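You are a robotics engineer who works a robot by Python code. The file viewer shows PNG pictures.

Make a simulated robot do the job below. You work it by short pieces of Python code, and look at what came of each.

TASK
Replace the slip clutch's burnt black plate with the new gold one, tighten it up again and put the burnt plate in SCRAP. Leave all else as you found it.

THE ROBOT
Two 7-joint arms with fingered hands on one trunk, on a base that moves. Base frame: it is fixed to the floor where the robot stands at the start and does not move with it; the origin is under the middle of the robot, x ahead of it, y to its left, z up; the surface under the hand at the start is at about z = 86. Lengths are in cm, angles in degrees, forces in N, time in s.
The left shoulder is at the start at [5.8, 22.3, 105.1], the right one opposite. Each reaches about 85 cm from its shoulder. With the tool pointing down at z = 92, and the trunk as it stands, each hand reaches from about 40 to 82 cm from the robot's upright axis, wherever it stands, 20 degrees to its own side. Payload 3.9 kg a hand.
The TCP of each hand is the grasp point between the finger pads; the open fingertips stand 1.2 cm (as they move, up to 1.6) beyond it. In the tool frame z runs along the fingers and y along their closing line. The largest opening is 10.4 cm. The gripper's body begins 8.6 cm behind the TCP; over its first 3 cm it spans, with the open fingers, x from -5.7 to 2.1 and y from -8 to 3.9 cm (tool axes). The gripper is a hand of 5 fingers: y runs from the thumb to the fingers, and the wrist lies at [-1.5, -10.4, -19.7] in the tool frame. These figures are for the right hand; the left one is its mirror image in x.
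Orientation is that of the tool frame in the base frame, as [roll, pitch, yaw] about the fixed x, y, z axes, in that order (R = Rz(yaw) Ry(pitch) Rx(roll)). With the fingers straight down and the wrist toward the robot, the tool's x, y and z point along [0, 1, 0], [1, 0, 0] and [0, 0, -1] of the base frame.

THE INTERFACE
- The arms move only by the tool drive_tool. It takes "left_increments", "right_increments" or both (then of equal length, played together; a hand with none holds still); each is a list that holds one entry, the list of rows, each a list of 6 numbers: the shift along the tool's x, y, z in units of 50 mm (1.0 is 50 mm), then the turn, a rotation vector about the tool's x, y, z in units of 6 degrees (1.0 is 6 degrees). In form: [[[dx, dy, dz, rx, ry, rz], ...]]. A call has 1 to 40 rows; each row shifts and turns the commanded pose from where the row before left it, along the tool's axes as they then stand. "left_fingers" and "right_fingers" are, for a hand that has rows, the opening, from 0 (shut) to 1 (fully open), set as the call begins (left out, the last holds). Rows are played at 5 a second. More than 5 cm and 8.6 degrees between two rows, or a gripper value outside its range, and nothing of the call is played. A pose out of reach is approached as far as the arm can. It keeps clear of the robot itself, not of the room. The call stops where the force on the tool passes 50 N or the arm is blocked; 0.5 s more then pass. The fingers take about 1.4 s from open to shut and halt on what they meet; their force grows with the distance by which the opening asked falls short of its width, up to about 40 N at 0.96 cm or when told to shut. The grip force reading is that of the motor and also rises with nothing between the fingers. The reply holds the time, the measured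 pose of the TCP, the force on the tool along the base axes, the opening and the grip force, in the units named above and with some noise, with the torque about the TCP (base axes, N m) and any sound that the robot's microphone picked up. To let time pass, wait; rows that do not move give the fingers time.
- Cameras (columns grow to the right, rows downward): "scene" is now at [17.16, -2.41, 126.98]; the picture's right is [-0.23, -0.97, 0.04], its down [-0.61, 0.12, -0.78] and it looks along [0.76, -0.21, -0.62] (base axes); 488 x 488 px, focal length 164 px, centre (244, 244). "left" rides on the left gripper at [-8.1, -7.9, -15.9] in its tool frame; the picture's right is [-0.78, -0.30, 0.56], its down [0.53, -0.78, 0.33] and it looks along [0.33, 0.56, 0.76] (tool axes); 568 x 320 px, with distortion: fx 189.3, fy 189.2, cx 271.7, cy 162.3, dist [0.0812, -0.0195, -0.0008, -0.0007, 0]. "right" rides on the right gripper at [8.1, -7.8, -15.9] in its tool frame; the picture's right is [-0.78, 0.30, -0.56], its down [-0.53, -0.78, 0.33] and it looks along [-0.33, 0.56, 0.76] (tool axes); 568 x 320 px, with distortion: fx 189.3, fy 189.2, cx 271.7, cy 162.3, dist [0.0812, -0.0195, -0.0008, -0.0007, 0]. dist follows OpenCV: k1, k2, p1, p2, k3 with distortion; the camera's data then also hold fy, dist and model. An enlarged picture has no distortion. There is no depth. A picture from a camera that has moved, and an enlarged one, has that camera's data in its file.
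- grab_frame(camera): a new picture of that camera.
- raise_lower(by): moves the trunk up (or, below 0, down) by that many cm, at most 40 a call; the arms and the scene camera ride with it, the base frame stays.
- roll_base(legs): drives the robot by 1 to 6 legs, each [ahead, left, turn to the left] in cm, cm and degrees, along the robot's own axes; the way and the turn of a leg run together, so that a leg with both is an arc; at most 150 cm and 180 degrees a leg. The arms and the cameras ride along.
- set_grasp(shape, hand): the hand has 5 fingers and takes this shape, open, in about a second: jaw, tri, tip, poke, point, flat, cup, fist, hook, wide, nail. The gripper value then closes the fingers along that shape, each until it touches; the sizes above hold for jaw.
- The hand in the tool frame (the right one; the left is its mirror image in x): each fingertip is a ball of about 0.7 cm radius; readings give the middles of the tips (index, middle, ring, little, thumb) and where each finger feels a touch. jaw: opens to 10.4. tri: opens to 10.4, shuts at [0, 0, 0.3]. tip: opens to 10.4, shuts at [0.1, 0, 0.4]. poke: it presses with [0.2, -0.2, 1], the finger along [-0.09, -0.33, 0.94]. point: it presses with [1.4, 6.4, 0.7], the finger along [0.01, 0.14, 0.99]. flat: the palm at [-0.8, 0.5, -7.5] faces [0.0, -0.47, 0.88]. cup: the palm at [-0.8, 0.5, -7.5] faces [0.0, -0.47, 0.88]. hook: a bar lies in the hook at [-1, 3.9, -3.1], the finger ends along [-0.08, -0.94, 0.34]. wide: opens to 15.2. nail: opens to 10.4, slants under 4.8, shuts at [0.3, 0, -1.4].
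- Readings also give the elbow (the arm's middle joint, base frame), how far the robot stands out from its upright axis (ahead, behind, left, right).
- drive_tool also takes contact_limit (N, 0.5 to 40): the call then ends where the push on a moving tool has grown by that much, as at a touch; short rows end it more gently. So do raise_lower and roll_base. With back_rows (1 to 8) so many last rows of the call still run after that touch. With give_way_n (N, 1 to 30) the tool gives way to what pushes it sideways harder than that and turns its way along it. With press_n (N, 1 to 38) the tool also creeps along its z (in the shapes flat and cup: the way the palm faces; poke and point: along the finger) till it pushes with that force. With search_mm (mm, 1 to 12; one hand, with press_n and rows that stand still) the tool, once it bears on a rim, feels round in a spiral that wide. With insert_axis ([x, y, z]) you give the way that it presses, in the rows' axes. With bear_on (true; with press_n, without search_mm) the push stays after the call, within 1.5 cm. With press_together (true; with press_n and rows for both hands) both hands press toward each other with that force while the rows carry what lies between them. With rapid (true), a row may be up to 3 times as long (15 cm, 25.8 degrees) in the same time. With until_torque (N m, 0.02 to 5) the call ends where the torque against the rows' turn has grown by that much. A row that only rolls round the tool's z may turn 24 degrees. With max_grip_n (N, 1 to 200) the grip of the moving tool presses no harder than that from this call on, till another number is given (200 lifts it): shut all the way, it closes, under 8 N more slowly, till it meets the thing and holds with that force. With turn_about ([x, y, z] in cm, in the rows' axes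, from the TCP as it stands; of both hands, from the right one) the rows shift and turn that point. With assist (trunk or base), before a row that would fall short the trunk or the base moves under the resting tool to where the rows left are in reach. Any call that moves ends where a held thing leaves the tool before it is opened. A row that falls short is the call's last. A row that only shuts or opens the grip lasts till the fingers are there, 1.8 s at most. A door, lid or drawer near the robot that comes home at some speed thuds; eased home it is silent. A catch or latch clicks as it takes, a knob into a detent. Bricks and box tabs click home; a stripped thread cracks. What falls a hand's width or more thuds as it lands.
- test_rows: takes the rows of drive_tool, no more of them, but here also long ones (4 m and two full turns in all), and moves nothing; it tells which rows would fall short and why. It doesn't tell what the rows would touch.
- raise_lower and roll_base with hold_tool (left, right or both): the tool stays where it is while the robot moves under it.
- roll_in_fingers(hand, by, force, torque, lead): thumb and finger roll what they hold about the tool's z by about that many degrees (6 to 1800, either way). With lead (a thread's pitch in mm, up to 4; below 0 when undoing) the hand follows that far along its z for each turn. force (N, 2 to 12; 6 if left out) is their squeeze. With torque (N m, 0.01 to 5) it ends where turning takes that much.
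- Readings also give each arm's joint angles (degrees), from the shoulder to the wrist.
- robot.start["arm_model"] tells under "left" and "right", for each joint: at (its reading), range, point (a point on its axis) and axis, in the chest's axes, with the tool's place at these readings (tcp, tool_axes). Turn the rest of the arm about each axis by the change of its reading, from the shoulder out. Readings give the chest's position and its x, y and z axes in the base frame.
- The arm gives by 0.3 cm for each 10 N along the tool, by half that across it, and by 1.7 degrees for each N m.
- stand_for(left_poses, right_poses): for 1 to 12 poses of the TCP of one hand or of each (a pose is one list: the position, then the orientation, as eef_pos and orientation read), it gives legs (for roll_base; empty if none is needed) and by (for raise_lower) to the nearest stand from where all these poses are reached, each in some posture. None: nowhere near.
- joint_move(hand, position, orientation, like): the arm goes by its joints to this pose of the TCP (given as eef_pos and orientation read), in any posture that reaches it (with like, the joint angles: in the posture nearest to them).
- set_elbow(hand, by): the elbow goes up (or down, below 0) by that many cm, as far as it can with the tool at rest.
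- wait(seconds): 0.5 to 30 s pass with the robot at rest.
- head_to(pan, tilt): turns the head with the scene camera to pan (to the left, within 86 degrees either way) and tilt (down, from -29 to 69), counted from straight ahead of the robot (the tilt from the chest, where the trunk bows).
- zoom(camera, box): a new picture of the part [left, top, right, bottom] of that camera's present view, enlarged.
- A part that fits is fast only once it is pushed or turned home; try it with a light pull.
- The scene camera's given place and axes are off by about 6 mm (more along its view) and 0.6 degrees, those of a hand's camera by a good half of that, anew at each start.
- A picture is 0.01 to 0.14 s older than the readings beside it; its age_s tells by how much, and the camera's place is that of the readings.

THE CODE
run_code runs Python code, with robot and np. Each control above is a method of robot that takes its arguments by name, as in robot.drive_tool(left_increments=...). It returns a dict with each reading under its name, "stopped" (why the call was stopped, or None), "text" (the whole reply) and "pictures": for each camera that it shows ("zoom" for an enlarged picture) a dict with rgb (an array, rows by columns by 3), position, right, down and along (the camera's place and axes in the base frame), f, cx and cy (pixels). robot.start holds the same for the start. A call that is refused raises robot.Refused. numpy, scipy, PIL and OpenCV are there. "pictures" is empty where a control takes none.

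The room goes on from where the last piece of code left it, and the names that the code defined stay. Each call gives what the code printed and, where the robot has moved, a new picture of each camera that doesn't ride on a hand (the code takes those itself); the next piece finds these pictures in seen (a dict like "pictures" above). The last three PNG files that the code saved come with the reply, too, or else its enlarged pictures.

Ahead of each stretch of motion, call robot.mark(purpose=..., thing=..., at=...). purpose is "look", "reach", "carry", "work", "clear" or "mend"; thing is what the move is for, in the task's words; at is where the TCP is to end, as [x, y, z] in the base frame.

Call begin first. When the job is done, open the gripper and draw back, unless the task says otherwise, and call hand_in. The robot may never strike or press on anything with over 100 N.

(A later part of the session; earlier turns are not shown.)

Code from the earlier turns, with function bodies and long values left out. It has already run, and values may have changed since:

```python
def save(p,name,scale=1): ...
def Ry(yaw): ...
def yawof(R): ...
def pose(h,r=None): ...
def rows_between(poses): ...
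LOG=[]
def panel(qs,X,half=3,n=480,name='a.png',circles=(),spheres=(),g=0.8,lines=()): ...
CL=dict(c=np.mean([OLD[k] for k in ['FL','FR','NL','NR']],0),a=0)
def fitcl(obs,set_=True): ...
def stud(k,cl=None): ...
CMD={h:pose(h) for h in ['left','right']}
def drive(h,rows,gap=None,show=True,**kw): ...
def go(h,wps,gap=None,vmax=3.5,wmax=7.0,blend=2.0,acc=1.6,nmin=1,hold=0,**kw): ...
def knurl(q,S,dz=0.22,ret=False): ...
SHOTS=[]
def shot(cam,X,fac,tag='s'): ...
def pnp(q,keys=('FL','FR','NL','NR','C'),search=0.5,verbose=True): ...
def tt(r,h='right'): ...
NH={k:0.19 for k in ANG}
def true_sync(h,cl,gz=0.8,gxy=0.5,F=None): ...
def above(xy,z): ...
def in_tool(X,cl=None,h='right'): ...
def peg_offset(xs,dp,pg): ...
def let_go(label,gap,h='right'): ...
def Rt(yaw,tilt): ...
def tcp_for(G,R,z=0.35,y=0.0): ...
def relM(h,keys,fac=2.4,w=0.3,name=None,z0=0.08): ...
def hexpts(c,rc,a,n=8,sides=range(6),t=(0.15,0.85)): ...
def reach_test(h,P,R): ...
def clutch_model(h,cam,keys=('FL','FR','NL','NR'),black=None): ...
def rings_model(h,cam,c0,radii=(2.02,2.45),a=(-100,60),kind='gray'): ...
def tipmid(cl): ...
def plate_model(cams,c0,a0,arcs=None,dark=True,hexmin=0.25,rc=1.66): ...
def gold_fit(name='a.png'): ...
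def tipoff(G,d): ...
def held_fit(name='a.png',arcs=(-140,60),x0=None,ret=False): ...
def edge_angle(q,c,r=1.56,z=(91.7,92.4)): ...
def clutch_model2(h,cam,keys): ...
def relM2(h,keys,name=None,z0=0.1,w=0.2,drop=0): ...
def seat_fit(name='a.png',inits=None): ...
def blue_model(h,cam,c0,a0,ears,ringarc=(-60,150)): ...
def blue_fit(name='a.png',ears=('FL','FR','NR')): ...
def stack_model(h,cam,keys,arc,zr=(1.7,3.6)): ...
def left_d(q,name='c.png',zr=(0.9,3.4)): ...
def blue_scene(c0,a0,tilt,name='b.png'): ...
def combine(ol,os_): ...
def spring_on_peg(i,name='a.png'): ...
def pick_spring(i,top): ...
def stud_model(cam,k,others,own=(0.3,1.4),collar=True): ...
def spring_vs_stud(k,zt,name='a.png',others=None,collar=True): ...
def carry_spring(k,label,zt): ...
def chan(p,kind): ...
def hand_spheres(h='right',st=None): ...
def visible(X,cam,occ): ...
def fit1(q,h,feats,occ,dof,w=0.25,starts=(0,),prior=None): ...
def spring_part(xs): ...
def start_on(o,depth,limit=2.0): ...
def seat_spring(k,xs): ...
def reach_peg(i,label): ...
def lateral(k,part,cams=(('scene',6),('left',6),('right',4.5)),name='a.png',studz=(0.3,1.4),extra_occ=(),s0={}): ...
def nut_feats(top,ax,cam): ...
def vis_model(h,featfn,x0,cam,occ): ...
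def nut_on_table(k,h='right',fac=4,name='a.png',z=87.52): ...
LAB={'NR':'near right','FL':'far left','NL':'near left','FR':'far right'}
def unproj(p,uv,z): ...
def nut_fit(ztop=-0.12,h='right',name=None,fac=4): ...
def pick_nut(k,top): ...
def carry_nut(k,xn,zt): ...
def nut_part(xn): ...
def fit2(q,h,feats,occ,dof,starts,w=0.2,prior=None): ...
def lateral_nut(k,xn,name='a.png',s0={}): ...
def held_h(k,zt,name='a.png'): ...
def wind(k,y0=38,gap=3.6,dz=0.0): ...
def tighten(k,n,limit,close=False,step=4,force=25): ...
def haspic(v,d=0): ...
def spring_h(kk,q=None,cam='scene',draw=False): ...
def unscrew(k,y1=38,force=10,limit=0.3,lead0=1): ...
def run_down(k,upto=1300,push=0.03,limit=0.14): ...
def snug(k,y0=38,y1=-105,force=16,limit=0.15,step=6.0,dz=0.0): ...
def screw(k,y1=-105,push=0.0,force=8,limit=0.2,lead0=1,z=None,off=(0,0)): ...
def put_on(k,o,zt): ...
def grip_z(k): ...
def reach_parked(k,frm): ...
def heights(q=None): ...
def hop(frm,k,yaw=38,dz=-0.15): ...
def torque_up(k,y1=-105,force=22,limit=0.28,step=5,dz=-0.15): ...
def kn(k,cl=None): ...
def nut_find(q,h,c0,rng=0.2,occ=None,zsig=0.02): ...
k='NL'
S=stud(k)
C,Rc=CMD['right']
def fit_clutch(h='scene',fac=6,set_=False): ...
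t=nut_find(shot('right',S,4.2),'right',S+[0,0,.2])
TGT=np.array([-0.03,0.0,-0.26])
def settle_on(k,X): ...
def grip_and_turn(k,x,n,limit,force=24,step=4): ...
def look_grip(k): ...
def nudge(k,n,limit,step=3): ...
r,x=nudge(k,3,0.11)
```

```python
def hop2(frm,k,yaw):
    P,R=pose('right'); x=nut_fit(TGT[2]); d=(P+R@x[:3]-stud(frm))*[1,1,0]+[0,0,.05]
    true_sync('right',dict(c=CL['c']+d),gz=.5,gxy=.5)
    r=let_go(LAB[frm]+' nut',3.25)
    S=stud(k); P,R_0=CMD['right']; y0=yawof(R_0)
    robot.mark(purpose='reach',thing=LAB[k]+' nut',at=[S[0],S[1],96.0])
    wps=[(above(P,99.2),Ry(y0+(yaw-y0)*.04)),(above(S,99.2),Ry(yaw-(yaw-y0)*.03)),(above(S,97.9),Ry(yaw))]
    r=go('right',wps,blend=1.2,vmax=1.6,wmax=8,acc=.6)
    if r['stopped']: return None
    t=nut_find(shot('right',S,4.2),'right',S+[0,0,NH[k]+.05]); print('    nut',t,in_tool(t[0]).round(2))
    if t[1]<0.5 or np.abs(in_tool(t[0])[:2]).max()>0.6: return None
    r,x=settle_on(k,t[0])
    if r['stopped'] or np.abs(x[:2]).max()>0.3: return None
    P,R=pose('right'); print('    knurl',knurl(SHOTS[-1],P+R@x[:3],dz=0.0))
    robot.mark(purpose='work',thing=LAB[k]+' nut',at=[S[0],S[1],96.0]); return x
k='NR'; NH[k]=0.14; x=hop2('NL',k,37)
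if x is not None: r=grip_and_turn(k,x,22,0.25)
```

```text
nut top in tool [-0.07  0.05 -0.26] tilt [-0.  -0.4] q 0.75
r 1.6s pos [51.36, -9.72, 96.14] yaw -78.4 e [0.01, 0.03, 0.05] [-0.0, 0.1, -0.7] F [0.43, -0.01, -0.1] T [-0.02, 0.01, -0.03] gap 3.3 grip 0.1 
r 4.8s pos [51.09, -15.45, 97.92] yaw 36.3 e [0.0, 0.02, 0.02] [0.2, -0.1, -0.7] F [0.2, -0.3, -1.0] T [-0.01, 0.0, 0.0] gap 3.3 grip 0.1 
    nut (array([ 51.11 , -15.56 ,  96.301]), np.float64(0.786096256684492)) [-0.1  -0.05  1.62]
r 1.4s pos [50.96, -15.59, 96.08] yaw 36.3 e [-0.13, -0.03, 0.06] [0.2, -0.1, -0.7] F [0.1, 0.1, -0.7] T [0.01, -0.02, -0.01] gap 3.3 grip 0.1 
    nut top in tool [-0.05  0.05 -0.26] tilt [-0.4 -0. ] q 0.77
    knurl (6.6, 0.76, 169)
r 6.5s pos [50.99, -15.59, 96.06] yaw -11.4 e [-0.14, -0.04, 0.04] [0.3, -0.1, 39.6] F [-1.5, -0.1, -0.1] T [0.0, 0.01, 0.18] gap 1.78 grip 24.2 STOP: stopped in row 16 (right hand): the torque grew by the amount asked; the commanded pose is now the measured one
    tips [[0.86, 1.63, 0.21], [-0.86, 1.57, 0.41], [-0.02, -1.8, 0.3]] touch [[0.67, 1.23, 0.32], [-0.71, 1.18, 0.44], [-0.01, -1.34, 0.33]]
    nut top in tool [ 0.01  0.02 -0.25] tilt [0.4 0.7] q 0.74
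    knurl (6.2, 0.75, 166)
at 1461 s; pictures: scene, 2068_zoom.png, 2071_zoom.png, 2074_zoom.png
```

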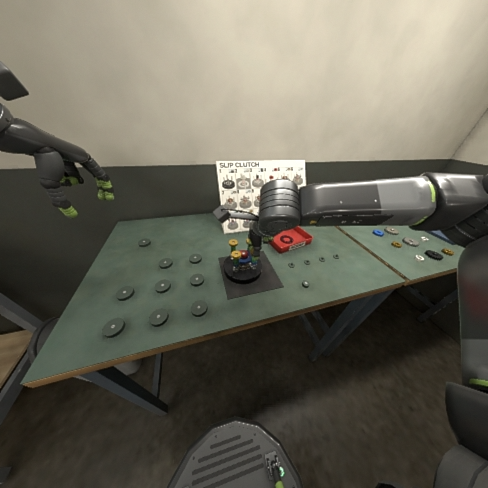

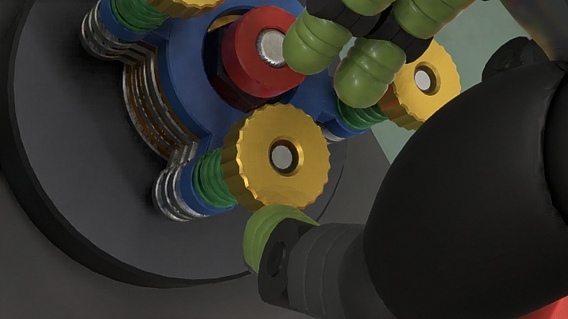

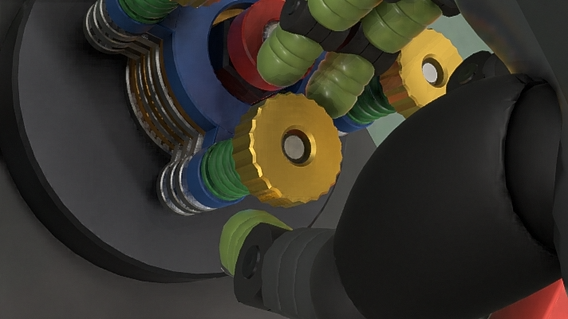

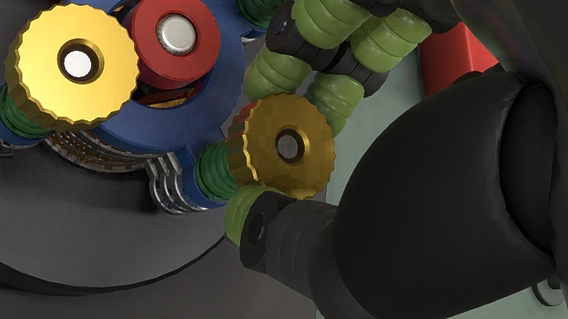

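```python
r,x=nudge(k,6,0.16)
```

```text
r 2.4s pos [51.01, -15.48, 95.99] yaw -29.3 e [0.02, 0.11, -0.07] [-0.1, -0.1, 0.1] F [-0.4, 0.6, 0.0] T [0.01, -0.01, 0.36] gap 1.78 grip 23.8 
    tips [[0.86, 1.63, 0.21], [-0.81, 1.74, 0.39], [0.01, -1.79, 0.21]] touch [[0.66, 1.21, 0.25], [-0.63, 1.31, 0.38], [0.04, -1.33, 0.28]]
    nut top in tool [-0.03  0.06 -0.25] tilt [0.  0.6] q 0.69
    knurl (7.6, 0.72, 168)
at 1464 s; pictures: scene, 2078_zoom.png
```

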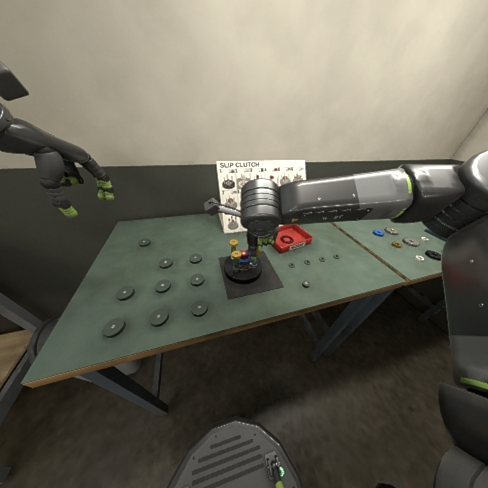

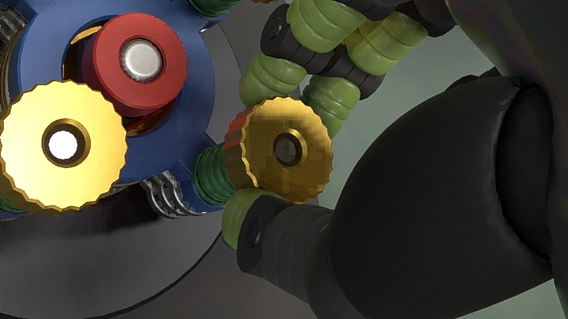

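```python
r,x=nudge(k,2,0.07)
```

```text
r 0.8s pos [51.01, -15.5, 95.99] yaw -35.2 e [0.02, 0.09, -0.07] [-0.3, -0.2, 0.2] F [1.8, 1.5, 0.2] T [0.01, -0.04, 0.27] gap 1.78 grip 23.8 
    tips [[0.86, 1.63, 0.21], [-0.81, 1.74, 0.39], [0.01, -1.79, 0.21]] touch [[0.68, 1.29, 0.24], [-0.7, 1.29, 0.41], [0.09, -1.29, 0.16]]
    nut top in tool [-0.02  0.05 -0.25] tilt [1.3 1.5] q 0.71
    knurl (1.8, 0.71, 168)
at 1464 s; pictures: scene, 2082_zoom.png
```

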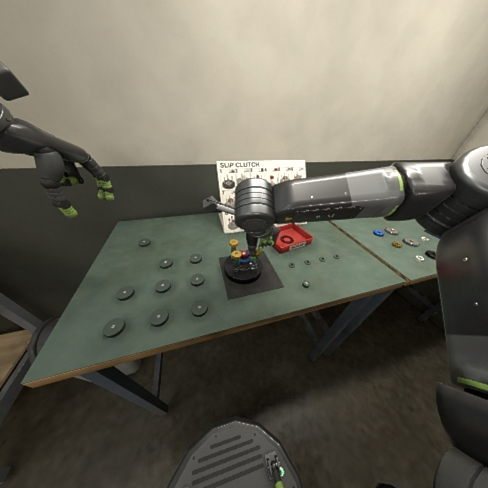

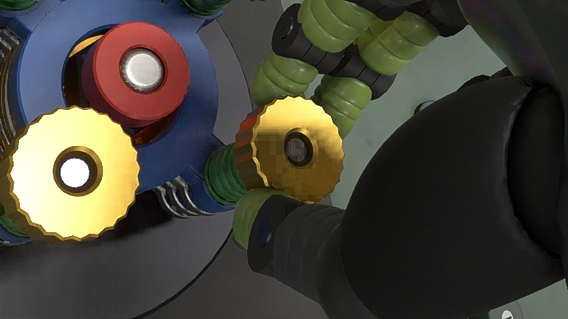

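```python
c2=pnp(shot('right',CL['c'],2.6))
if abs(c2['a']-CL['a'])<0.8: r,x=nudge(k,5,0.12)
c2=pnp(shot('right',CL['c'],2.6))
```

```text
pnp right ['FL', 'FR', 'NL', 'NR'] d [-0.02 -0.05  0.03] a -1.95 res 0.6
r 1.4s pos [51.02, -15.49, 95.99] yaw -49.9 e [0.03, 0.1, -0.07] [-0.3, -0.2, 0.5] F [2.3, 2.8, -0.4] T [-0.01, -0.04, 0.37] gap 1.78 grip 24.3 
    tips [[0.96, 1.57, 0.28], [-0.81, 1.74, 0.39], [0.01, -1.79, 0.21]] touch [[0.73, 1.3, 0.3], [-0.69, 1.28, 0.43], [0.12, -1.3, 0.19]]
    nut top in tool [ 0.01  0.06 -0.26] tilt [-0.4 -0.1] q 0.68
    knurl (3.5, 0.71, 142)
pnp right ['FL', 'FR', 'NL', 'NR'] d [-0.01 -0.06  0.01] a -1.98 res 0.3
at 1466 s; pictures: scene, 2085_zoom.png, 2088_zoom.png, 2090_zoom.png
```

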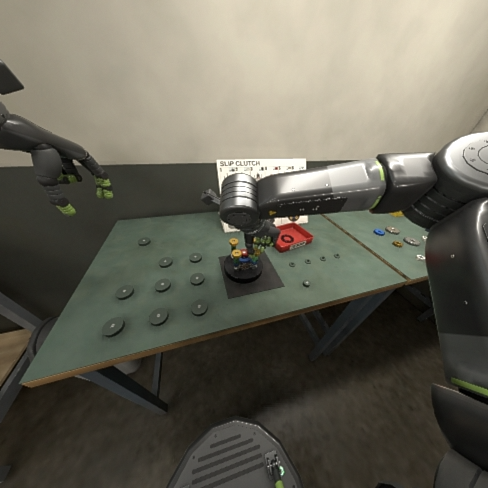

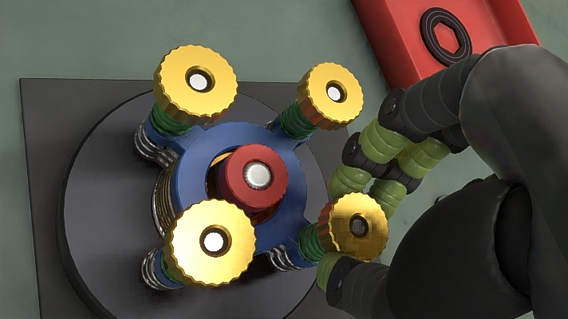

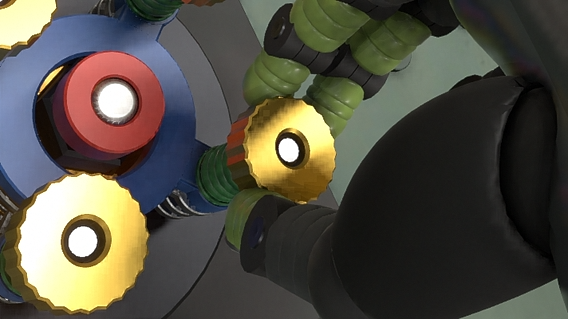

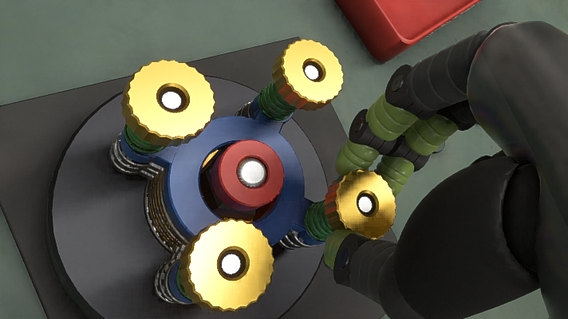

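```python
k='FL'; NH[k]=0.16; x=hop2('NR',k,37)
if x is not None: r=grip_and_turn(k,x,18,0.29)
print(heights())
```

```text
nut top in tool [ 0.01  0.07 -0.25] tilt [-0.3 -0.3] q 0.72
r 1.6s pos [51.03, -15.65, 96.08] yaw -50.6 e [0.02, -0.14, 0.08] [-0.4, -0.1, -0.2] F [0.48, 1.12, 0.0] T [0.01, -0.02, 0.02] gap 3.37 grip 0.0 
r 3.6s pos [56.9, -10.01, 97.92] yaw 36.4 e [-0.03, -0.02, 0.02] [-0.2, 0.1, -0.6] F [-1.3, -0.6, 0.3] T [0.0, -0.04, 0.03] gap 3.37 grip 0.0 
    nut (array([56.906, -9.984, 96.318]), np.float64(0.7814207650273224)) [0.02 0.03 1.6 ]
r 1.4s pos [57.03, -10.15, 96.07] yaw 36.8 e [0.11, -0.21, 0.03] [-0.3, 0.1, -0.2] F [-0.9, 0.6, 0.0] T [0.01, 0.01, -0.03] gap 3.37 grip 0.1 
    nut top in tool [-0.03 -0.08 -0.24] tilt [0.1 0.4] q 0.77
    knurl (8.5, 0.77, 169)
r 3.8s pos [57.01, -9.99, 96.03] yaw 13.3 e [0.14, -0.01, 0.0] [-0.0, -0.1, 48.3] F [-0.7, 0.3, -0.5] T [0.01, 0.01, 0.3] gap 1.72 grip 24.3 STOP: stopped in row 10 (right hand): the torque grew by the amount asked; the commanded pose is now the measured one
    tips [[0.98, 1.48, 0.21], [-0.88, 1.74, 0.37], [-0.35, -1.65, 0.21]] touch [[0.61, 1.14, 0.31], [-0.8, 1.42, 0.35], [-0.18, -1.27, 0.16]]
    nut top in tool [-0.14  0.1  -0.29] tilt [0.5 0.6] q 0.77
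    knurl (14.9, 0.73, 168)
{'FL': (0.221, 0.04, 0.45), 'FR': (0.207, 0.0, 0.99), 'NL': (0.197, 0.04, 0.64), 'NR': (0.158, 0.03, 1.0)}
at 1476 s; pictures: scene, 2100_zoom.png, 2103_zoom.png, 2105_zoom.png
```

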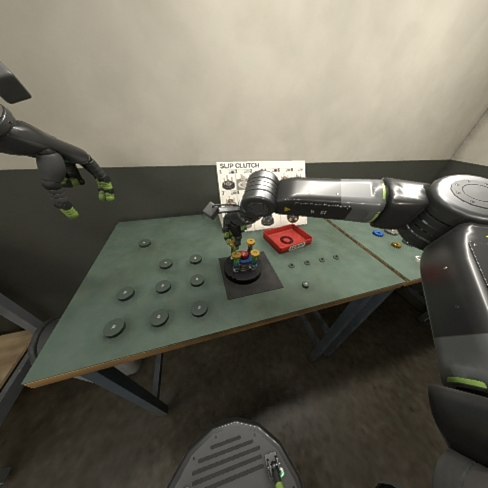

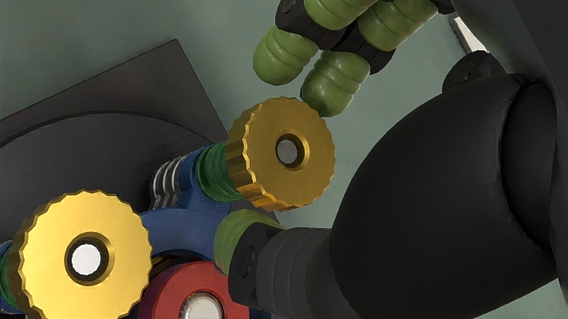

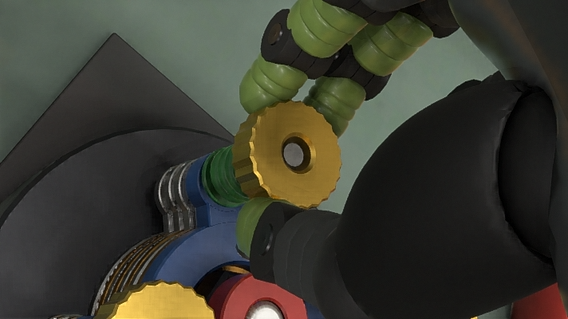

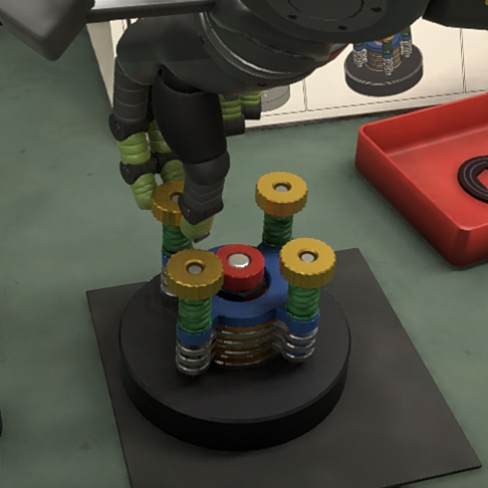

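```python
r,x=nudge(k,4,0.08)
```

```text
r 1.2s pos [57.34, -9.61, 96.01] yaw 0.8 e [0.33, 0.38, -0.02] [0.2, -0.6, -0.5] F [13.0, 9.5, 0.5] T [-0.03, -0.04, 0.06] gap 0.98 grip 24.1 
    tips [[0.86, 0.94, 0.24], [-0.92, 1.39, 0.43], [1.37, 0.61, -0.42]] touch [[-0.79, 1.05, 0.46]]
    nut top in tool [-0.03 -0.02 -0.25] tilt [ 0.7 -0.3] q 0.23
    knurl (0.0, 0.0, 0)
at 1477 s; pictures: scene, 2109_zoom.png
```

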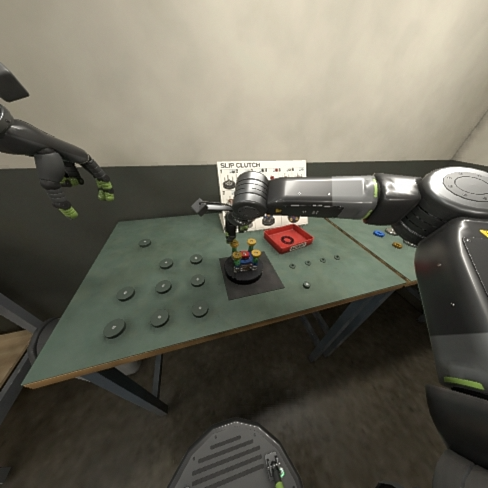

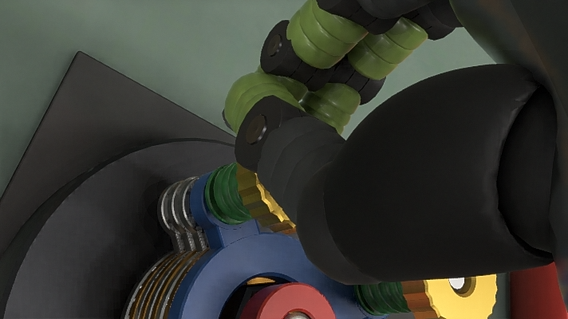

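```python
cs=fit_clutch()
if cs is not None: CL.update(cs)
S=stud(k); print(in_tool(S))
robot.mark(purpose='mend',thing='far left nut',at=[S[0],S[1],96.0])
P,R=pose('right'); C,Rc=CMD['right']; u=np.array([.8,.6,0])
r=drive('right',rows_between([(C,Rc),(C+u*.55+[0,0,.12],Rc),(C+u*.8+[0,0,.7],Rc),(C+u*.7+[0,0,1.6],Rc),(C+u*.4+[0,0,2.4],Rc)]),max_grip_n=8); tt(r)
cs=fit_clutch(); print(heights())
panel({'s':shot('scene',CL['c']-[0,0,2],6),'l':shot('left',CL['c']-[0,0,2],4)},CL['c']-[0,0,3],half=7,n=700)
```

```text
{'FL': [56.94, -9.99], 'FR': [56.75, -15.66], 'NL': [51.25, -9.79], 'NR': [51.05, -15.43]}
clutch [ 53.998 -12.718  96.11 ] -2.12 maxres 0.028
[-0.375 -0.41  -0.106]
r 1.4s pos [57.57, -9.7, 97.64] yaw 0.5 e [0.24, 0.05, -0.79] [0.1, -0.0, -0.8] F [0.2, 0.1, 0.1] T [0.02, 0.04, 0.02] gap 0.56 grip 8.4 STOP: stopped in row 4 (right hand): the held thing left the tool; the commanded pose is now the measured one
    tips [[0.81, 0.82, 0.3], [-0.86, 0.4, 0.14], [0.14, -0.16, -0.01]] touch []
{'FL': [56.87, -10.06], 'FR': [56.69, -15.73], 'NL': [51.2, -9.85], 'NR': [50.98, -15.49]}
clutch [ 53.931 -12.783  96.11 ] -2.18 maxres 0.033
{'FL': (0.151, 0.08, 0.66), 'FR': (0.183, 0.08, 0.98), 'NL': (0.156, 0.07, 0.68), 'NR': (0.141, 0.07, 1.0)}
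at 1479 s; pictures: scene, a.png
```

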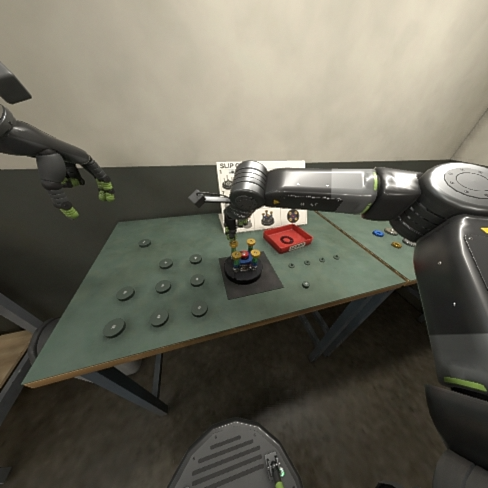

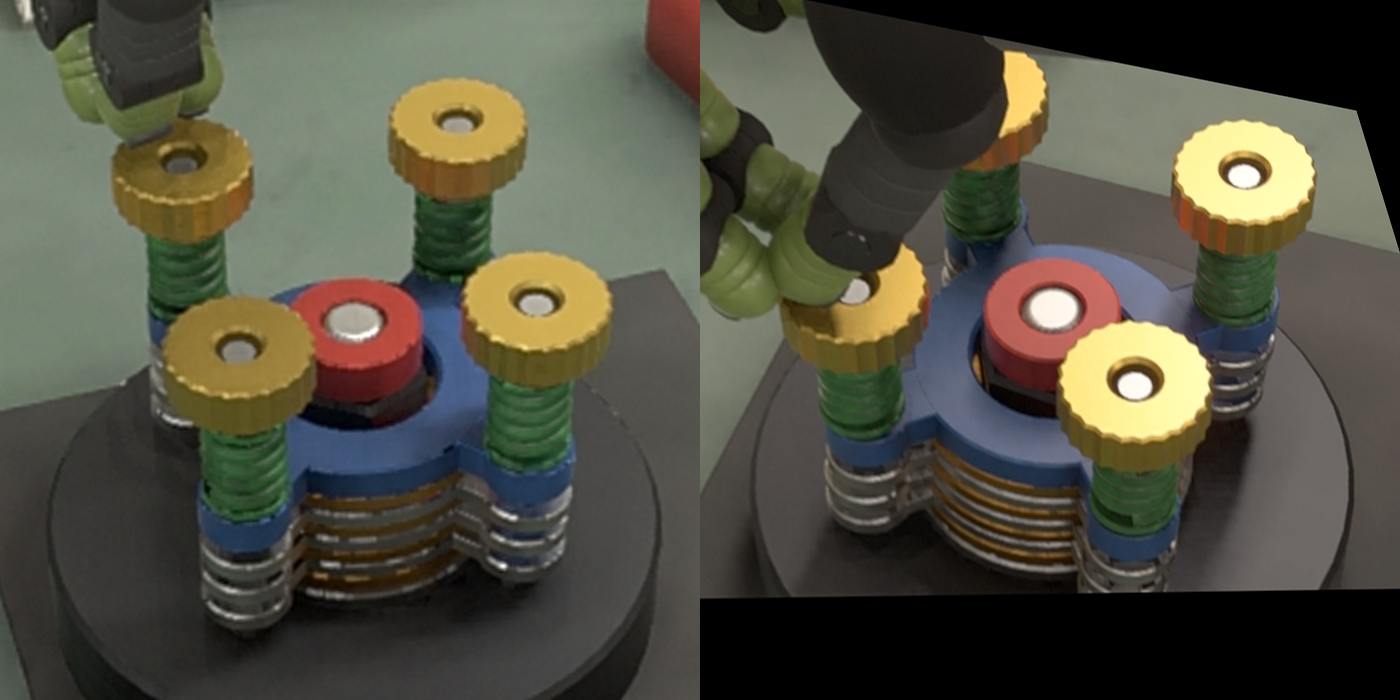

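```python
pre=('left_','right_','trunk travel','robot x','stands out','chest ','head pan','clock','right joints','left joints','stopped in')
print({l for L in LOG for l in L['text'].split('\n') if not l.startswith(pre)}); print({kk for L in LOG for kk in L if not kk.startswith(('left_','right_'))})
CL.update(c=np.array([53.97,-12.75,96.11]),a=-2.15)
S=stud(k); NH[k]=0.14; P=CMD['right'][0]
r=go('right',[(above((S[:2]+P[:2])/2,98.5),Ry(12)),(above(S,97.9),Ry(30))],gap=3.25,vmax=.9,wmax=7,blend=1,acc=.5)
t=nut_find(shot('right',S,4.2),'right',S+[0,0,NH[k]+.05]); print('    nut',t,in_tool(t[0]).round(2))
if t[1]>0.5 and np.abs(in_tool(t[0])[:2]).max()<0.6:
    r,x=settle_on(k,t[0])
    if not r['stopped'] and np.abs(x[:2]).max()<0.3:
        P,R=pose('right'); print('    knurl',knurl(SHOTS[-1],P+R@x[:3],dz=0.0))
        robot.mark(purpose='work',thing='far left nut',at=[S[0],S[1],96.0])
        r=grip_and_turn(k,x,8,0.25,step=3)
```

```text
{'fingers rolled: -210.0', 'strokes: 3', 'stopped: the grip shut on nothing'}
{'stopped', 'text', 'head pan, tilt', 'stopped in row 9 (right hand)', 'stopped in row 12 (left hand)', 'clock', 'stopped in row 10 (right hand)', "right joints allow a turn about the tool's z of", 'fingers rolled', 'stands out', 'stopped in row 16 (right hand)', 'stopped in row 3 (right hand)', 'stopped in row 11 (right hand)', 'stopped in row 18 (right hand)', 'stopped in row 4 (right hand)', 'trunk travel left (down, up)', 'stopped in row 7 (right hand)', 'robot x, y, heading', 'stopped in row 8 (left hand)', 'chest position', 'stopped in row 13 (right hand)', 'chest axes', 'strokes', 'stopped in row 12 (right hand)', 'stopped in row 20 (right hand)', "left joints allow a turn about the tool's z of", 'stopped in row 6 (right hand)'}
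r 1.6s pos [56.8, -10.07, 98.16] yaw 30.1 e [-0.11, -0.05, 0.26] [0.1, -0.1, 0.1] F [0.2, 0.8, 0.9] T [0.0, 0.0, 0.01] gap 3.2 grip 0.0 
    nut (array([ 57.039, -10.332,  96.305]), np.float64(0.6815642458100558)) [-0.35  0.07  1.85]
r 1.7s pos [57.0, -10.31, 95.9] yaw 30.0 e [-0.13, -0.05, 0.11] [0.1, -0.1, -0.0] F [0.4, -0.8, 0.2] T [0.01, -0.02, -0.01] gap 3.2 grip 0.1 
    nut top in tool [-0.02  0.05 -0.29] tilt [-0.3  0.8] q 0.73
    knurl (10.7, 0.77, 168)
r 3.7s pos [56.87, -10.15, 95.86] yaw 9.3 e [-0.29, 0.08, 0.06] [0.2, -0.1, 3.3] F [-1.2, -1.2, 0.9] T [0.03, 0.01, 0.28] gap 1.59 grip 24.1 STOP: stopped in row 11 (right hand): the torque grew by the amount asked; the commanded pose is now the measured one
    tips [[0.99, 1.38, 0.35], [-0.71, 1.59, 0.43], [-0.37, -1.78, 0.26]] touch [[0.69, 1.15, 0.32], [-0.69, 1.18, 0.42], [-0.3, -1.41, 0.25]]
    nut top in tool [-0.13  0.04 -0.31] tilt [-1.1  0.6] q 0.75
    knurl (8.8, 0.77, 168)
at 1486 s; pictures: scene, 2125_zoom.png, 2128_zoom.png, 2131_zoom.png
```

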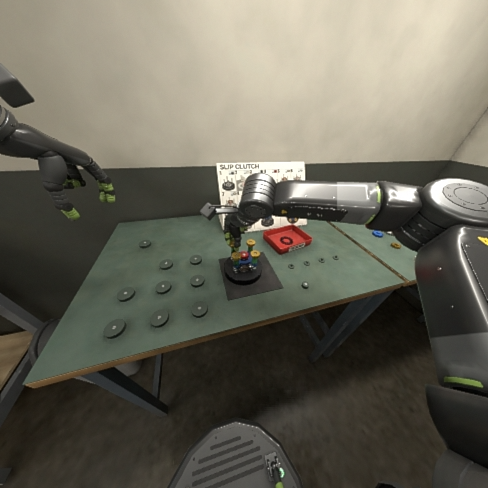

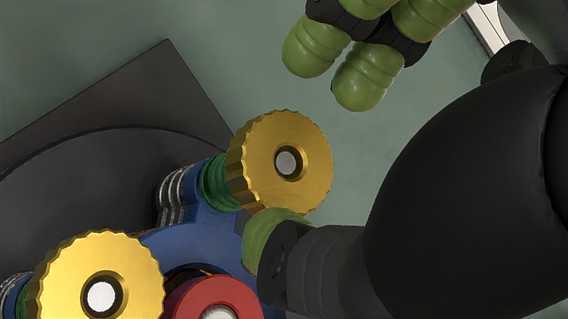

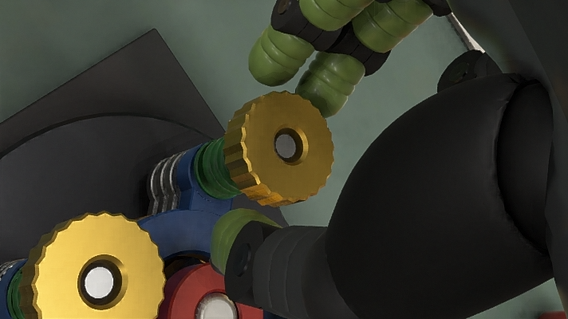

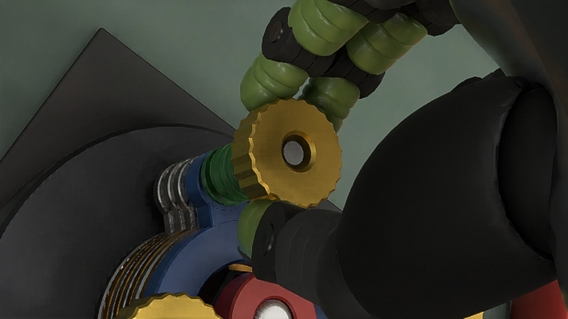

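```python
r=drive('right',[[0.]*6]*2+[[0,0,0,0,0,2.5/6]]*2,gap=0,max_grip_n=33,until_torque=0.10); tt(r); x=look_grip(k)
```

```text
r 1.2s pos [56.8, -10.31, 95.82] yaw 4.4 e [-0.07, -0.16, -0.04] [-0.1, 0.4, 0.1] F [-3.4, -4.9, 0.7] T [0.0, -0.01, 0.3] gap 1.45 grip 32.8 
    tips [[1.31, 1.44, 0.3], [-1.09, 1.14, 0.34], [-0.2, -1.7, 0.25]] touch [[0.93, 1.09, 0.32], [-0.76, 0.86, 0.29], [-0.05, -1.24, 0.19]]
    nut top in tool [ 0.12  0.13 -0.29] tilt [-0.3  1.9] q 0.66
    knurl (5.7, 0.78, 167)
at 1487 s; pictures: scene, 2135_zoom.png
```

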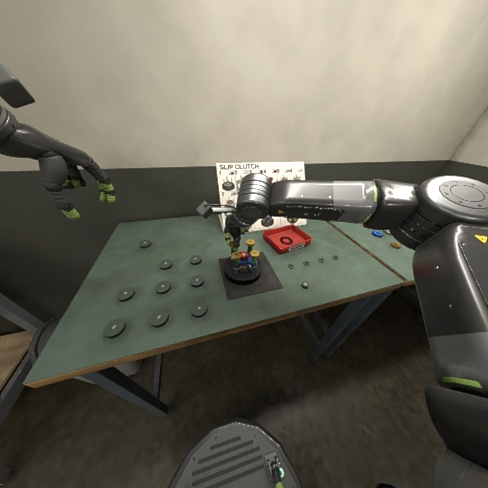

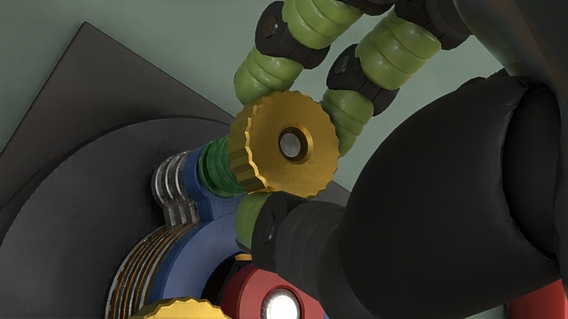

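```python
r=drive('right',[[0,0,0,0,0,2.5/6]]*3,gap=0,max_grip_n=28,until_torque=0.09); tt(r); x=look_grip(k)
```

```text
r 1.0s pos [56.82, -10.9, 95.62] yaw -3.7 e [-0.05, -0.75, -0.24] [-0.4, 0.3, -0.5] F [-7.2, -15.5, 0.4] T [-0.02, 0.12, 0.13] gap 1.52 grip 28.3 
    tips [[0.61, 1.81, 0.36], [-0.89, 0.7, 0.13], [0.17, -1.67, 0.27]] touch [[0.62, 1.32, 0.19], [-0.53, 0.48, 0.15], [0.41, -1.21, 0.27]]
    nut top in tool [ 0.07 -0.03 -0.24] tilt [-0.3  3.1] q 0.31
    knurl (2.7, 0.76, 135)
at 1488 s; pictures: scene, 2139_zoom.png
```

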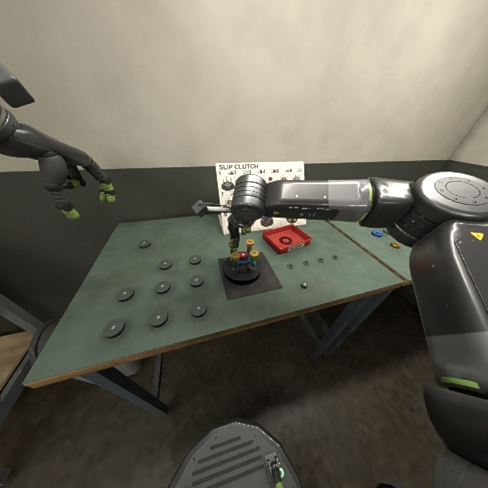

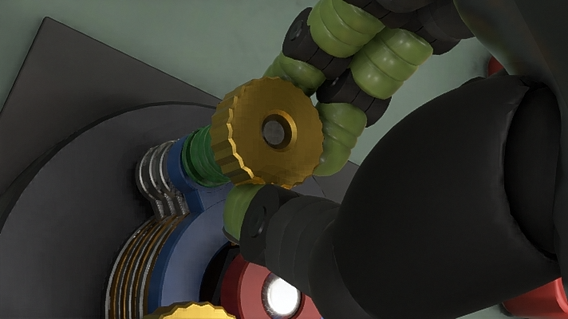

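```python
r=let_go('far left nut',3.3); tt(r)
cs=fit_clutch(); c2=pnp(shot('right',CL['c'],2.6))
```

```text
r 3.1s pos [56.66, -10.98, 95.14] yaw -3.9 e [-0.21, -0.83, -0.72] [-0.8, 1.1, -0.7] F [-0.93, -4.57, -2.95] T [0.04, 0.02, 0.01] gap 3.31 grip 0.0 
    tips [[0.97, 2.39, 0.41], [-0.85, 2.24, 0.38], [0.02, -2.43, 0.24]] touch []
{'FL': [56.92, -9.89], 'FR': [56.84, -15.54], 'NL': [51.25, -9.75], 'NR': [51.13, -15.39]}
clutch [ 54.033 -12.645  96.11 ] -1.26 maxres 0.037
pnp right ['FL', 'NL', 'NR'] d [0.13 0.05 0.07] a -1.19 res 0.4
at 1491 s; pictures: scene, 2143_zoom.png, 2145_zoom.png
```

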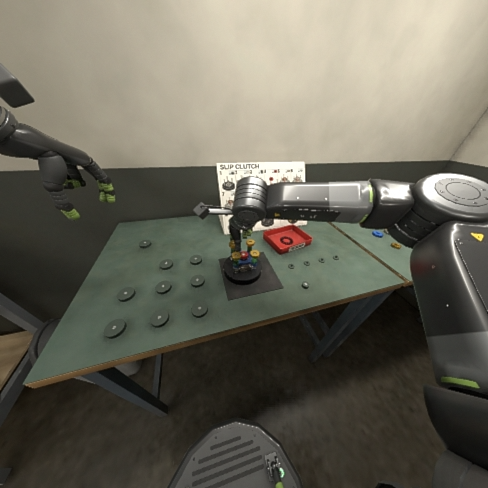

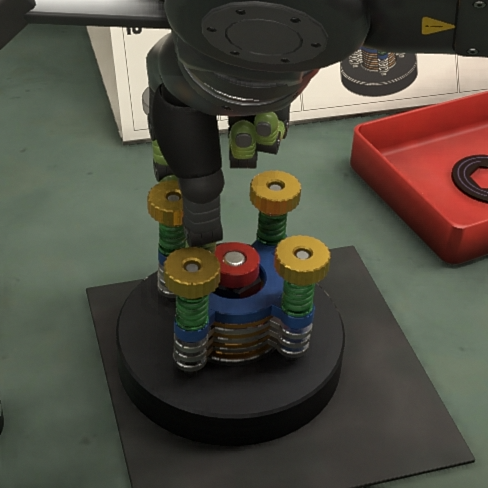

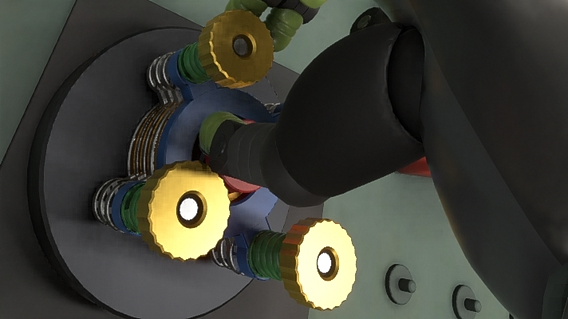

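```python
print(LOG[-2]['text']); print(LOG[-1]['text'])
CL.update(c=np.array([54.03,-12.66,96.11]),a=-1.22)
panel({h:shot(h,stud('FL'),f) for h,f in (('scene',6),('left',5),('right',3))},stud('FL')-[0,0,.5],half=5,n=520)
```

```text
clock: 1488.0
left_eef_pos: [53.91, 19.79, 113.1]
left_orientation: [-179.8, -0.3, 69.8]
left_force: [-0.4, 0.3, 0.4]
left_torque: [0.01, -0.02, 0.04]
left_finger_gap: 6.88
left_grasp_force: 0.1
left_shape: tri
left_fingertips: [[-0.9, 4.0, 0.41], [0.86, 4.03, 0.38], [2.51, -0.71, -5.48], [3.7, -0.8, -6.16], [-0.03, -4.09, 0.34]]
left_joint angles: [123.1, 45.0, -74.7, 89.7, -89.3, 89.2, -152.8]
left_elbow: [27.81, 43.92, 116.39]
right_eef_pos: [56.82, -10.9, 95.62]
right_orientation: [-179.8, 0.2, 86.3]
right_force: [-7.2, -15.5, 0.4]
right_torque: [-0.02, 0.12, 0.13]
right_finger_gap: 1.52
right_grasp_force: 28.3
right_shape: tri
right_fingertips: [[0.61, 1.81, 0.36], [-0.89, 0.7, 0.13], [-2.54, -0.36, -6.6], [-3.65, -0.64, -7.04], [0.17, -1.67, 0.27]]
right_touch: [[0.62, 1.32, 0.19], [-0.53, 0.48, 0.15], -, -, [0.41, -1.21, 0.27]]
right_joint angles: [123.9, 31.9, -105.2, 100.6, -105.3, 73.5, -104.6]
right_elbow: [32.08, -37.89, 117.64]
right joints allow a turn about the tool's z of: [120.0, -50.0]
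trunk travel left (down, up): [-18.3, 20.9]
robot x, y, heading: [-0.25, 0.13, 0.0]
stands out: [61.8, 42.1, 51.3, 45.3]
chest position: [1.56, -0.18, 106.52]
chest axes: [[0.9877, -0.0004, -0.1565], [0.0007, 1.0, 0.0021], [0.1565, -0.0022, 0.9877]]
head pan, tilt: [-13.7, 28.9]
clock: 1491.1
left_eef_pos: [54.04, 20.1, 112.86]
left_orientation: [-179.8, -0.1, 69.9]
left_force: [0.3, 0.7, 0.6]
left_mean force: [-0.18, 0.08, -0.19]
left_torque: [-0.02, -0.02, -0.01]
left_finger_gap: 6.88
left_grasp_force: 0.1
left_shape: tri
left_fingertips: [[-0.9, 4.0, 0.41], [0.86, 4.03, 0.38], [2.51, -0.71, -5.48], [3.7, -0.8, -6.16], [-0.03, -4.09, 0.34]]
left_joint angles: [123.2, 45.1, -74.7, 89.9, -89.3, 89.2, -152.7]
left_elbow: [27.65, 44.11, 116.57]
right_eef_pos: [56.66, -10.98, 95.14]
right_orientation: [-179.0, 0.7, 86.1]
right_force: [-0.9, -0.4, 1.1]
right_mean force: [-0.93, -4.57, -2.95]
right_torque: [0.04, 0.02, 0.01]
right_finger_gap: 3.31
right_grasp_force: 0.0
right_shape: tri
right_fingertips: [[0.97, 2.39, 0.41], [-0.85, 2.24, 0.38], [-2.53, -0.67, -5.47], [-3.56, -0.8, -6.28], [0.02, -2.43, 0.24]]
right_joint angles: [123.6, 32.4, -105.5, 101.1, -105.2, 73.7, -104.5]
right_elbow: [32.02, -38.18, 117.17]
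right joints allow a turn about the tool's z of: [120.0, -50.0]
trunk travel left (down, up): [-18.2, 20.9]
robot x, y, heading: [-0.24, 0.15, 0.0]
stands out: [62.7, 42.1, 51.7, 45.2]
chest position: [1.67, 0.02, 106.48]
chest axes: [[0.9875, -0.0001, -0.1577], [0.0, 1.0, -0.0005], [0.1577, 0.0005, 0.9875]]
head pan, tilt: [-13.7, 28.9]
at 1491 s; pictures: a.png
```

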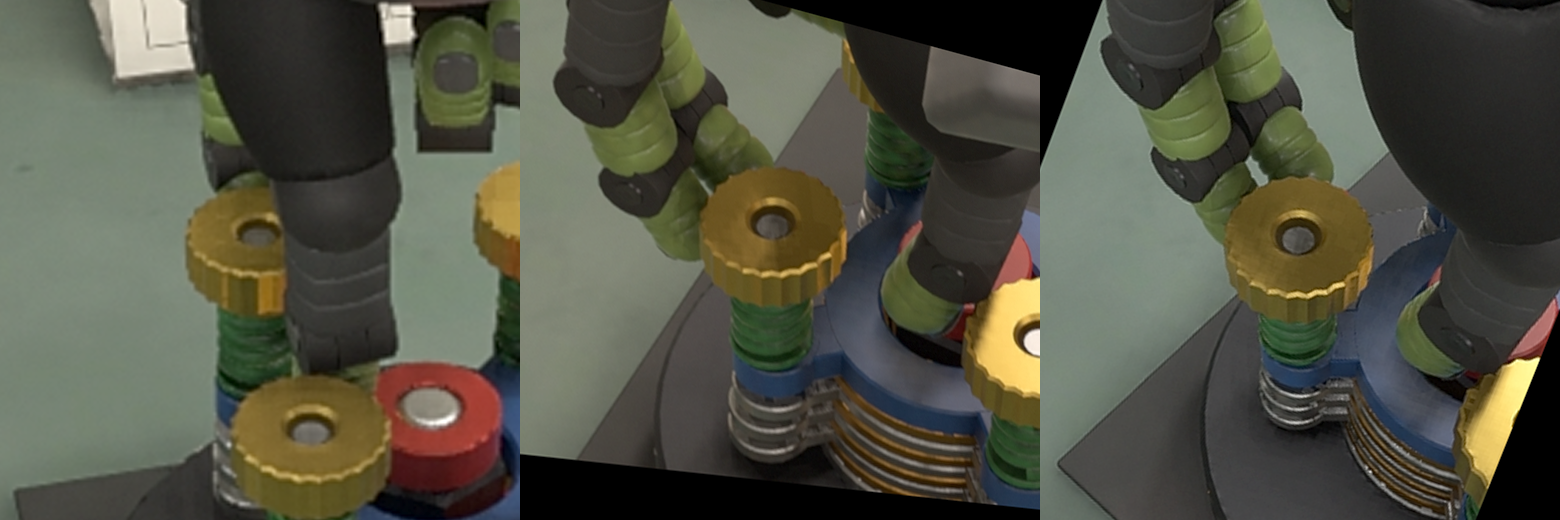

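```python
P,R=pose('right'); CMD['right']=(P-[.1,0.0,.05],R)
S0=stud('FL'); k='FR'; NH[k]=0.16; S=stud(k); yaw=-50
robot.mark(purpose='reach',thing='far right nut',at=[S[0],S[1],96.0])
wps=[(np.array([56.85,-10.3,95.8]),Ry(-4)),(above(S0,97.0),Ry(-4)),(above(S0,99.2),Ry(-8)),(above(S,99.2),Ry(yaw+2)),(above(S,97.9),Ry(yaw))]
r=go('right',wps,blend=1.0,vmax=1.3,wmax=7,acc=.45)
def onto(k):
    S=stud(k); t=nut_find(shot('right',S,4.2),'right',S+[0,0,NH[k]+.05]); print('    nut',t,in_tool(t[0]).round(2))
    if t[1]<0.5 or np.abs(in_tool(t[0])[:2]).max()>0.6: return None
    r,x=settle_on(k,t[0])
    if r['stopped'] or np.abs(x[:2]).max()>0.3: return None
    P,R=pose('right'); print('    knurl',knurl(SHOTS[-1],P+R@x[:3],dz=0.0))
    robot.mark(purpose='work',thing=LAB[k]+' nut',at=[S[0],S[1],96.0]); return x
x=onto(k) if not r['stopped'] else None
if x is not None: r=grip_and_turn(k,x,9,0.26,step=3)
```

```text
r 2.8s pos [57.18, -14.7, 98.62] yaw -49.4 e [0.38, 0.85, 0.72] [0.8, -1.2, 0.6] F [0.2, -0.3, 0.6] T [0.0, 0.0, -0.01] gap 3.31 grip 0.2 
    nut (array([ 56.845, -15.609,  96.326]), np.float64(0.6368715083798883)) [-0.9   0.46  2.27]
at 1494 s; pictures: scene, 2155_zoom.png
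```

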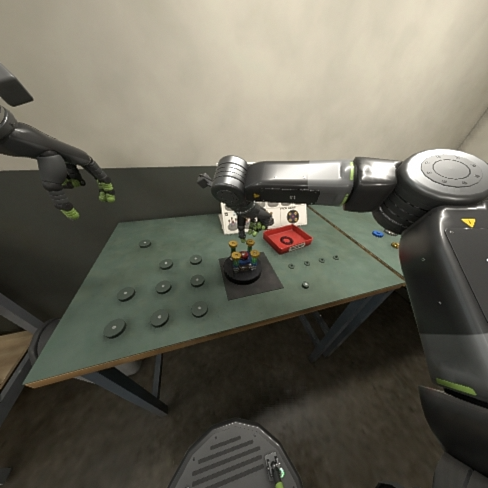

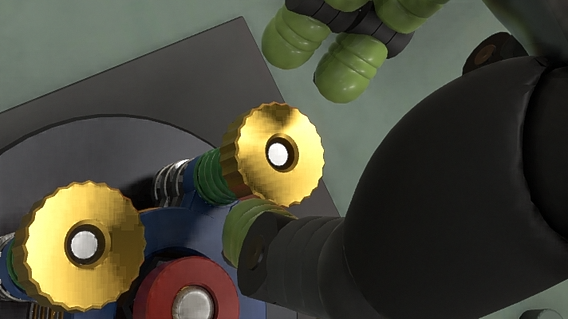

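```python
P,R=pose('right'); CMD['right']=(P-[.04,-.06,.06],R)
t=nut_find(shot('right',S,4.2),'right',S+[0,0,NH[k]+.05]); Rw=Ry(-50); C=CMD['right'][0]
dl=(t[0]-Rw@TGT)-P
r=go('right',[(C+dl*[1,1,.25],Rw),(C+dl,Rw)],vmax=.7,acc=.5,blend=.4,contact_limit=4)
x=nut_fit(TGT[2])
if not r['stopped'] and np.abs(x[:2]).max()<0.3:
    P,R=pose('right'); print('    knurl',knurl(SHOTS[-1],P+R@x[:3],dz=0.0))
    robot.mark(purpose='work',thing='far right nut',at=[S[0],S[1],96.0])
    r=grip_and_turn(k,x,9,0.26,step=3)
```

```text
r 2.3s pos [56.86, -15.59, 96.02] yaw -50.0 e [0.03, -0.06, 0.01] [0.2, 0.2, -0.0] F [-0.3, 0.7, 0.0] T [0.0, 0.0, 0.04] gap 3.31 grip 0.1 
    nut top in tool [-0.1   0.05 -0.29] tilt [0.7 1.3] q 0.76
    knurl (11.0, 0.72, 151)
r 4.0s pos [56.97, -15.46, 96.05] yaw -76.4 e [0.16, 0.14, 0.03] [-0.1, 0.1, 0.6] F [1.0, 1.6, 0.5] T [0.01, -0.03, 0.31] gap 1.71 grip 23.6 STOP: stopped in row 12 (right hand): the torque grew by the amount asked; the commanded pose is now the measured one
    tips [[1.01, 1.42, 0.32], [-1.03, 1.73, 0.26], [-0.41, -1.68, 0.3]] touch [[0.77, 1.07, 0.24], [-0.83, 1.27, 0.25], [-0.32, -1.26, 0.14]]
    nut top in tool [-0.13  0.09 -0.29] tilt [-0.3 -0. ] q 0.75
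    knurl (10.2, 0.71, 169)
at 1500 s; pictures: scene, 2158_zoom.png, 2161_zoom.png, 2164_zoom.png
```

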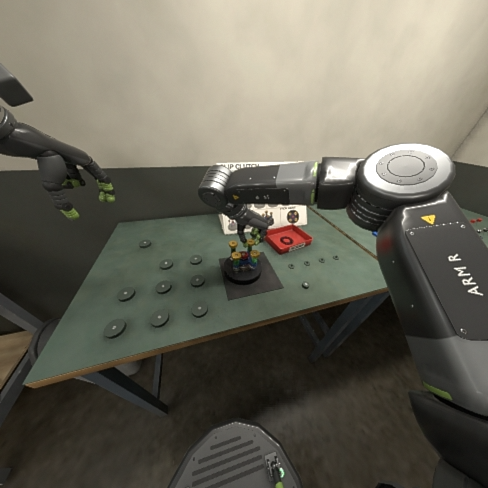

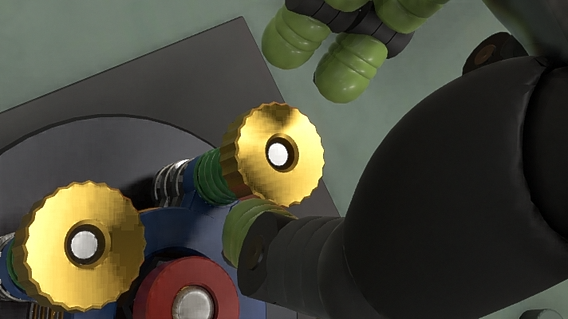

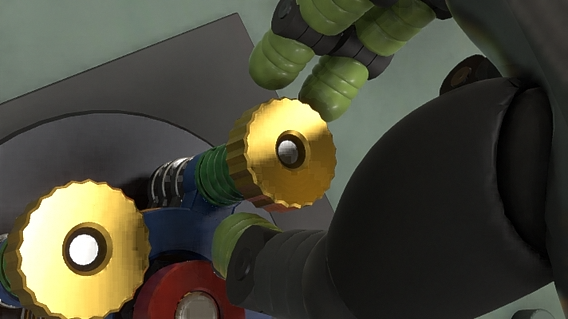

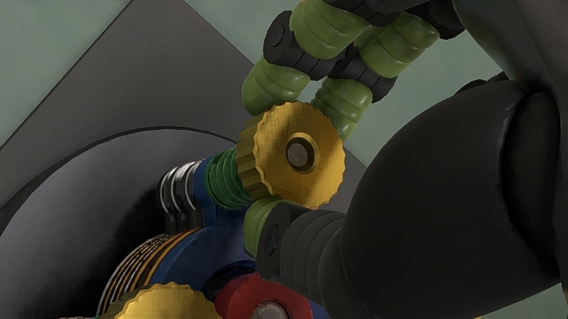

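```python
r=let_go('far right nut',3.3); tt(r)
P,R=CMD['right']; print('off nut',in_tool(stud('FR')).round(2))
y0=yawof(R)
robot.mark(purpose='clear',thing='slip clutch',at=[47,-27,108])
if np.abs(in_tool(stud('FR'))[:2]).max()<0.45:
    r=go('right',[(above(P,100.3),Ry(y0+4))],vmax=1.5,acc=.7)
    r=go('right',[(np.array([54,-19,105.]),Ry(-45)),(np.array([47,-28,108.]),Ry(-5))],gap=10.4,vmax=2.8,wmax=7,acc=.9,blend=4); tt(r)
cs=fit_clutch(set_=True); print(heights())
print('moved',np.linalg.norm(CL['c'][:2]-[52.2,-14.19]).round(2),'turned',round(CL['a']-2.5,1))
panel({'s':shot('scene',CL['c']-[0,0,2],6),'l':shot('left',CL['c']-[0,0,2],4),'r':shot('right',CL['c']-[0,0,3],3.5)},CL['c']-[0,0,4],half=7.5,n=640)
save(shot('scene',[58,-25,88],2.4),'b.png',2)
```

```text
r 1.6s pos [56.97, -15.46, 96.05] yaw -77.0 e [0.0, 0.0, 0.0] [0.0, 0.0, -0.6] F [0.03, 0.15, -0.03] T [0.01, -0.01, -0.01] gap 3.52 grip 0.0 
    tips [[0.9, 2.3, 0.32], [-0.87, 2.24, 0.32], [-0.02, -2.44, 0.28]] touch []
off nut [-0.18  0.05 -0.06]
r 2.1s pos [57.03, -15.64, 100.24] yaw -72.7 e [0.06, -0.18, -0.06] [0.2, -0.0, -0.3] F [0.1, -0.3, -1.0] T [-0.01, -0.02, -0.02] gap 3.49 grip 0.1 
r 3.8s pos [46.99, -28.16, 107.92] yaw -5.4 e [-0.01, -0.16, -0.08] [0.1, -0.3, -0.4] F [-0.3, -1.3, -0.2] T [0.03, 0.0, 0.02] gap 9.67 grip 0.1 
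    tips [[0.79, 5.87, 0.34], [-0.74, 5.92, 0.36], [0.01, -6.05, 0.2]] touch []
{'FL': [56.94, -9.86], 'FR': [56.83, -15.52], 'NL': [51.26, -9.74], 'NR': [51.13, -15.38]}
clutch [ 54.038 -12.627  96.11 ] -1.29 maxres 0.023
{'FL': (0.203, 0.0, 0.95), 'FR': (0.214, 0.01, 0.99), 'NL': (0.2, 0.0, 0.7), 'NR': (0.178, 0.01, 0.98)}
moved 2.41 turned -3.8
at 1519 s; pictures: scene, a.png, b.png
```

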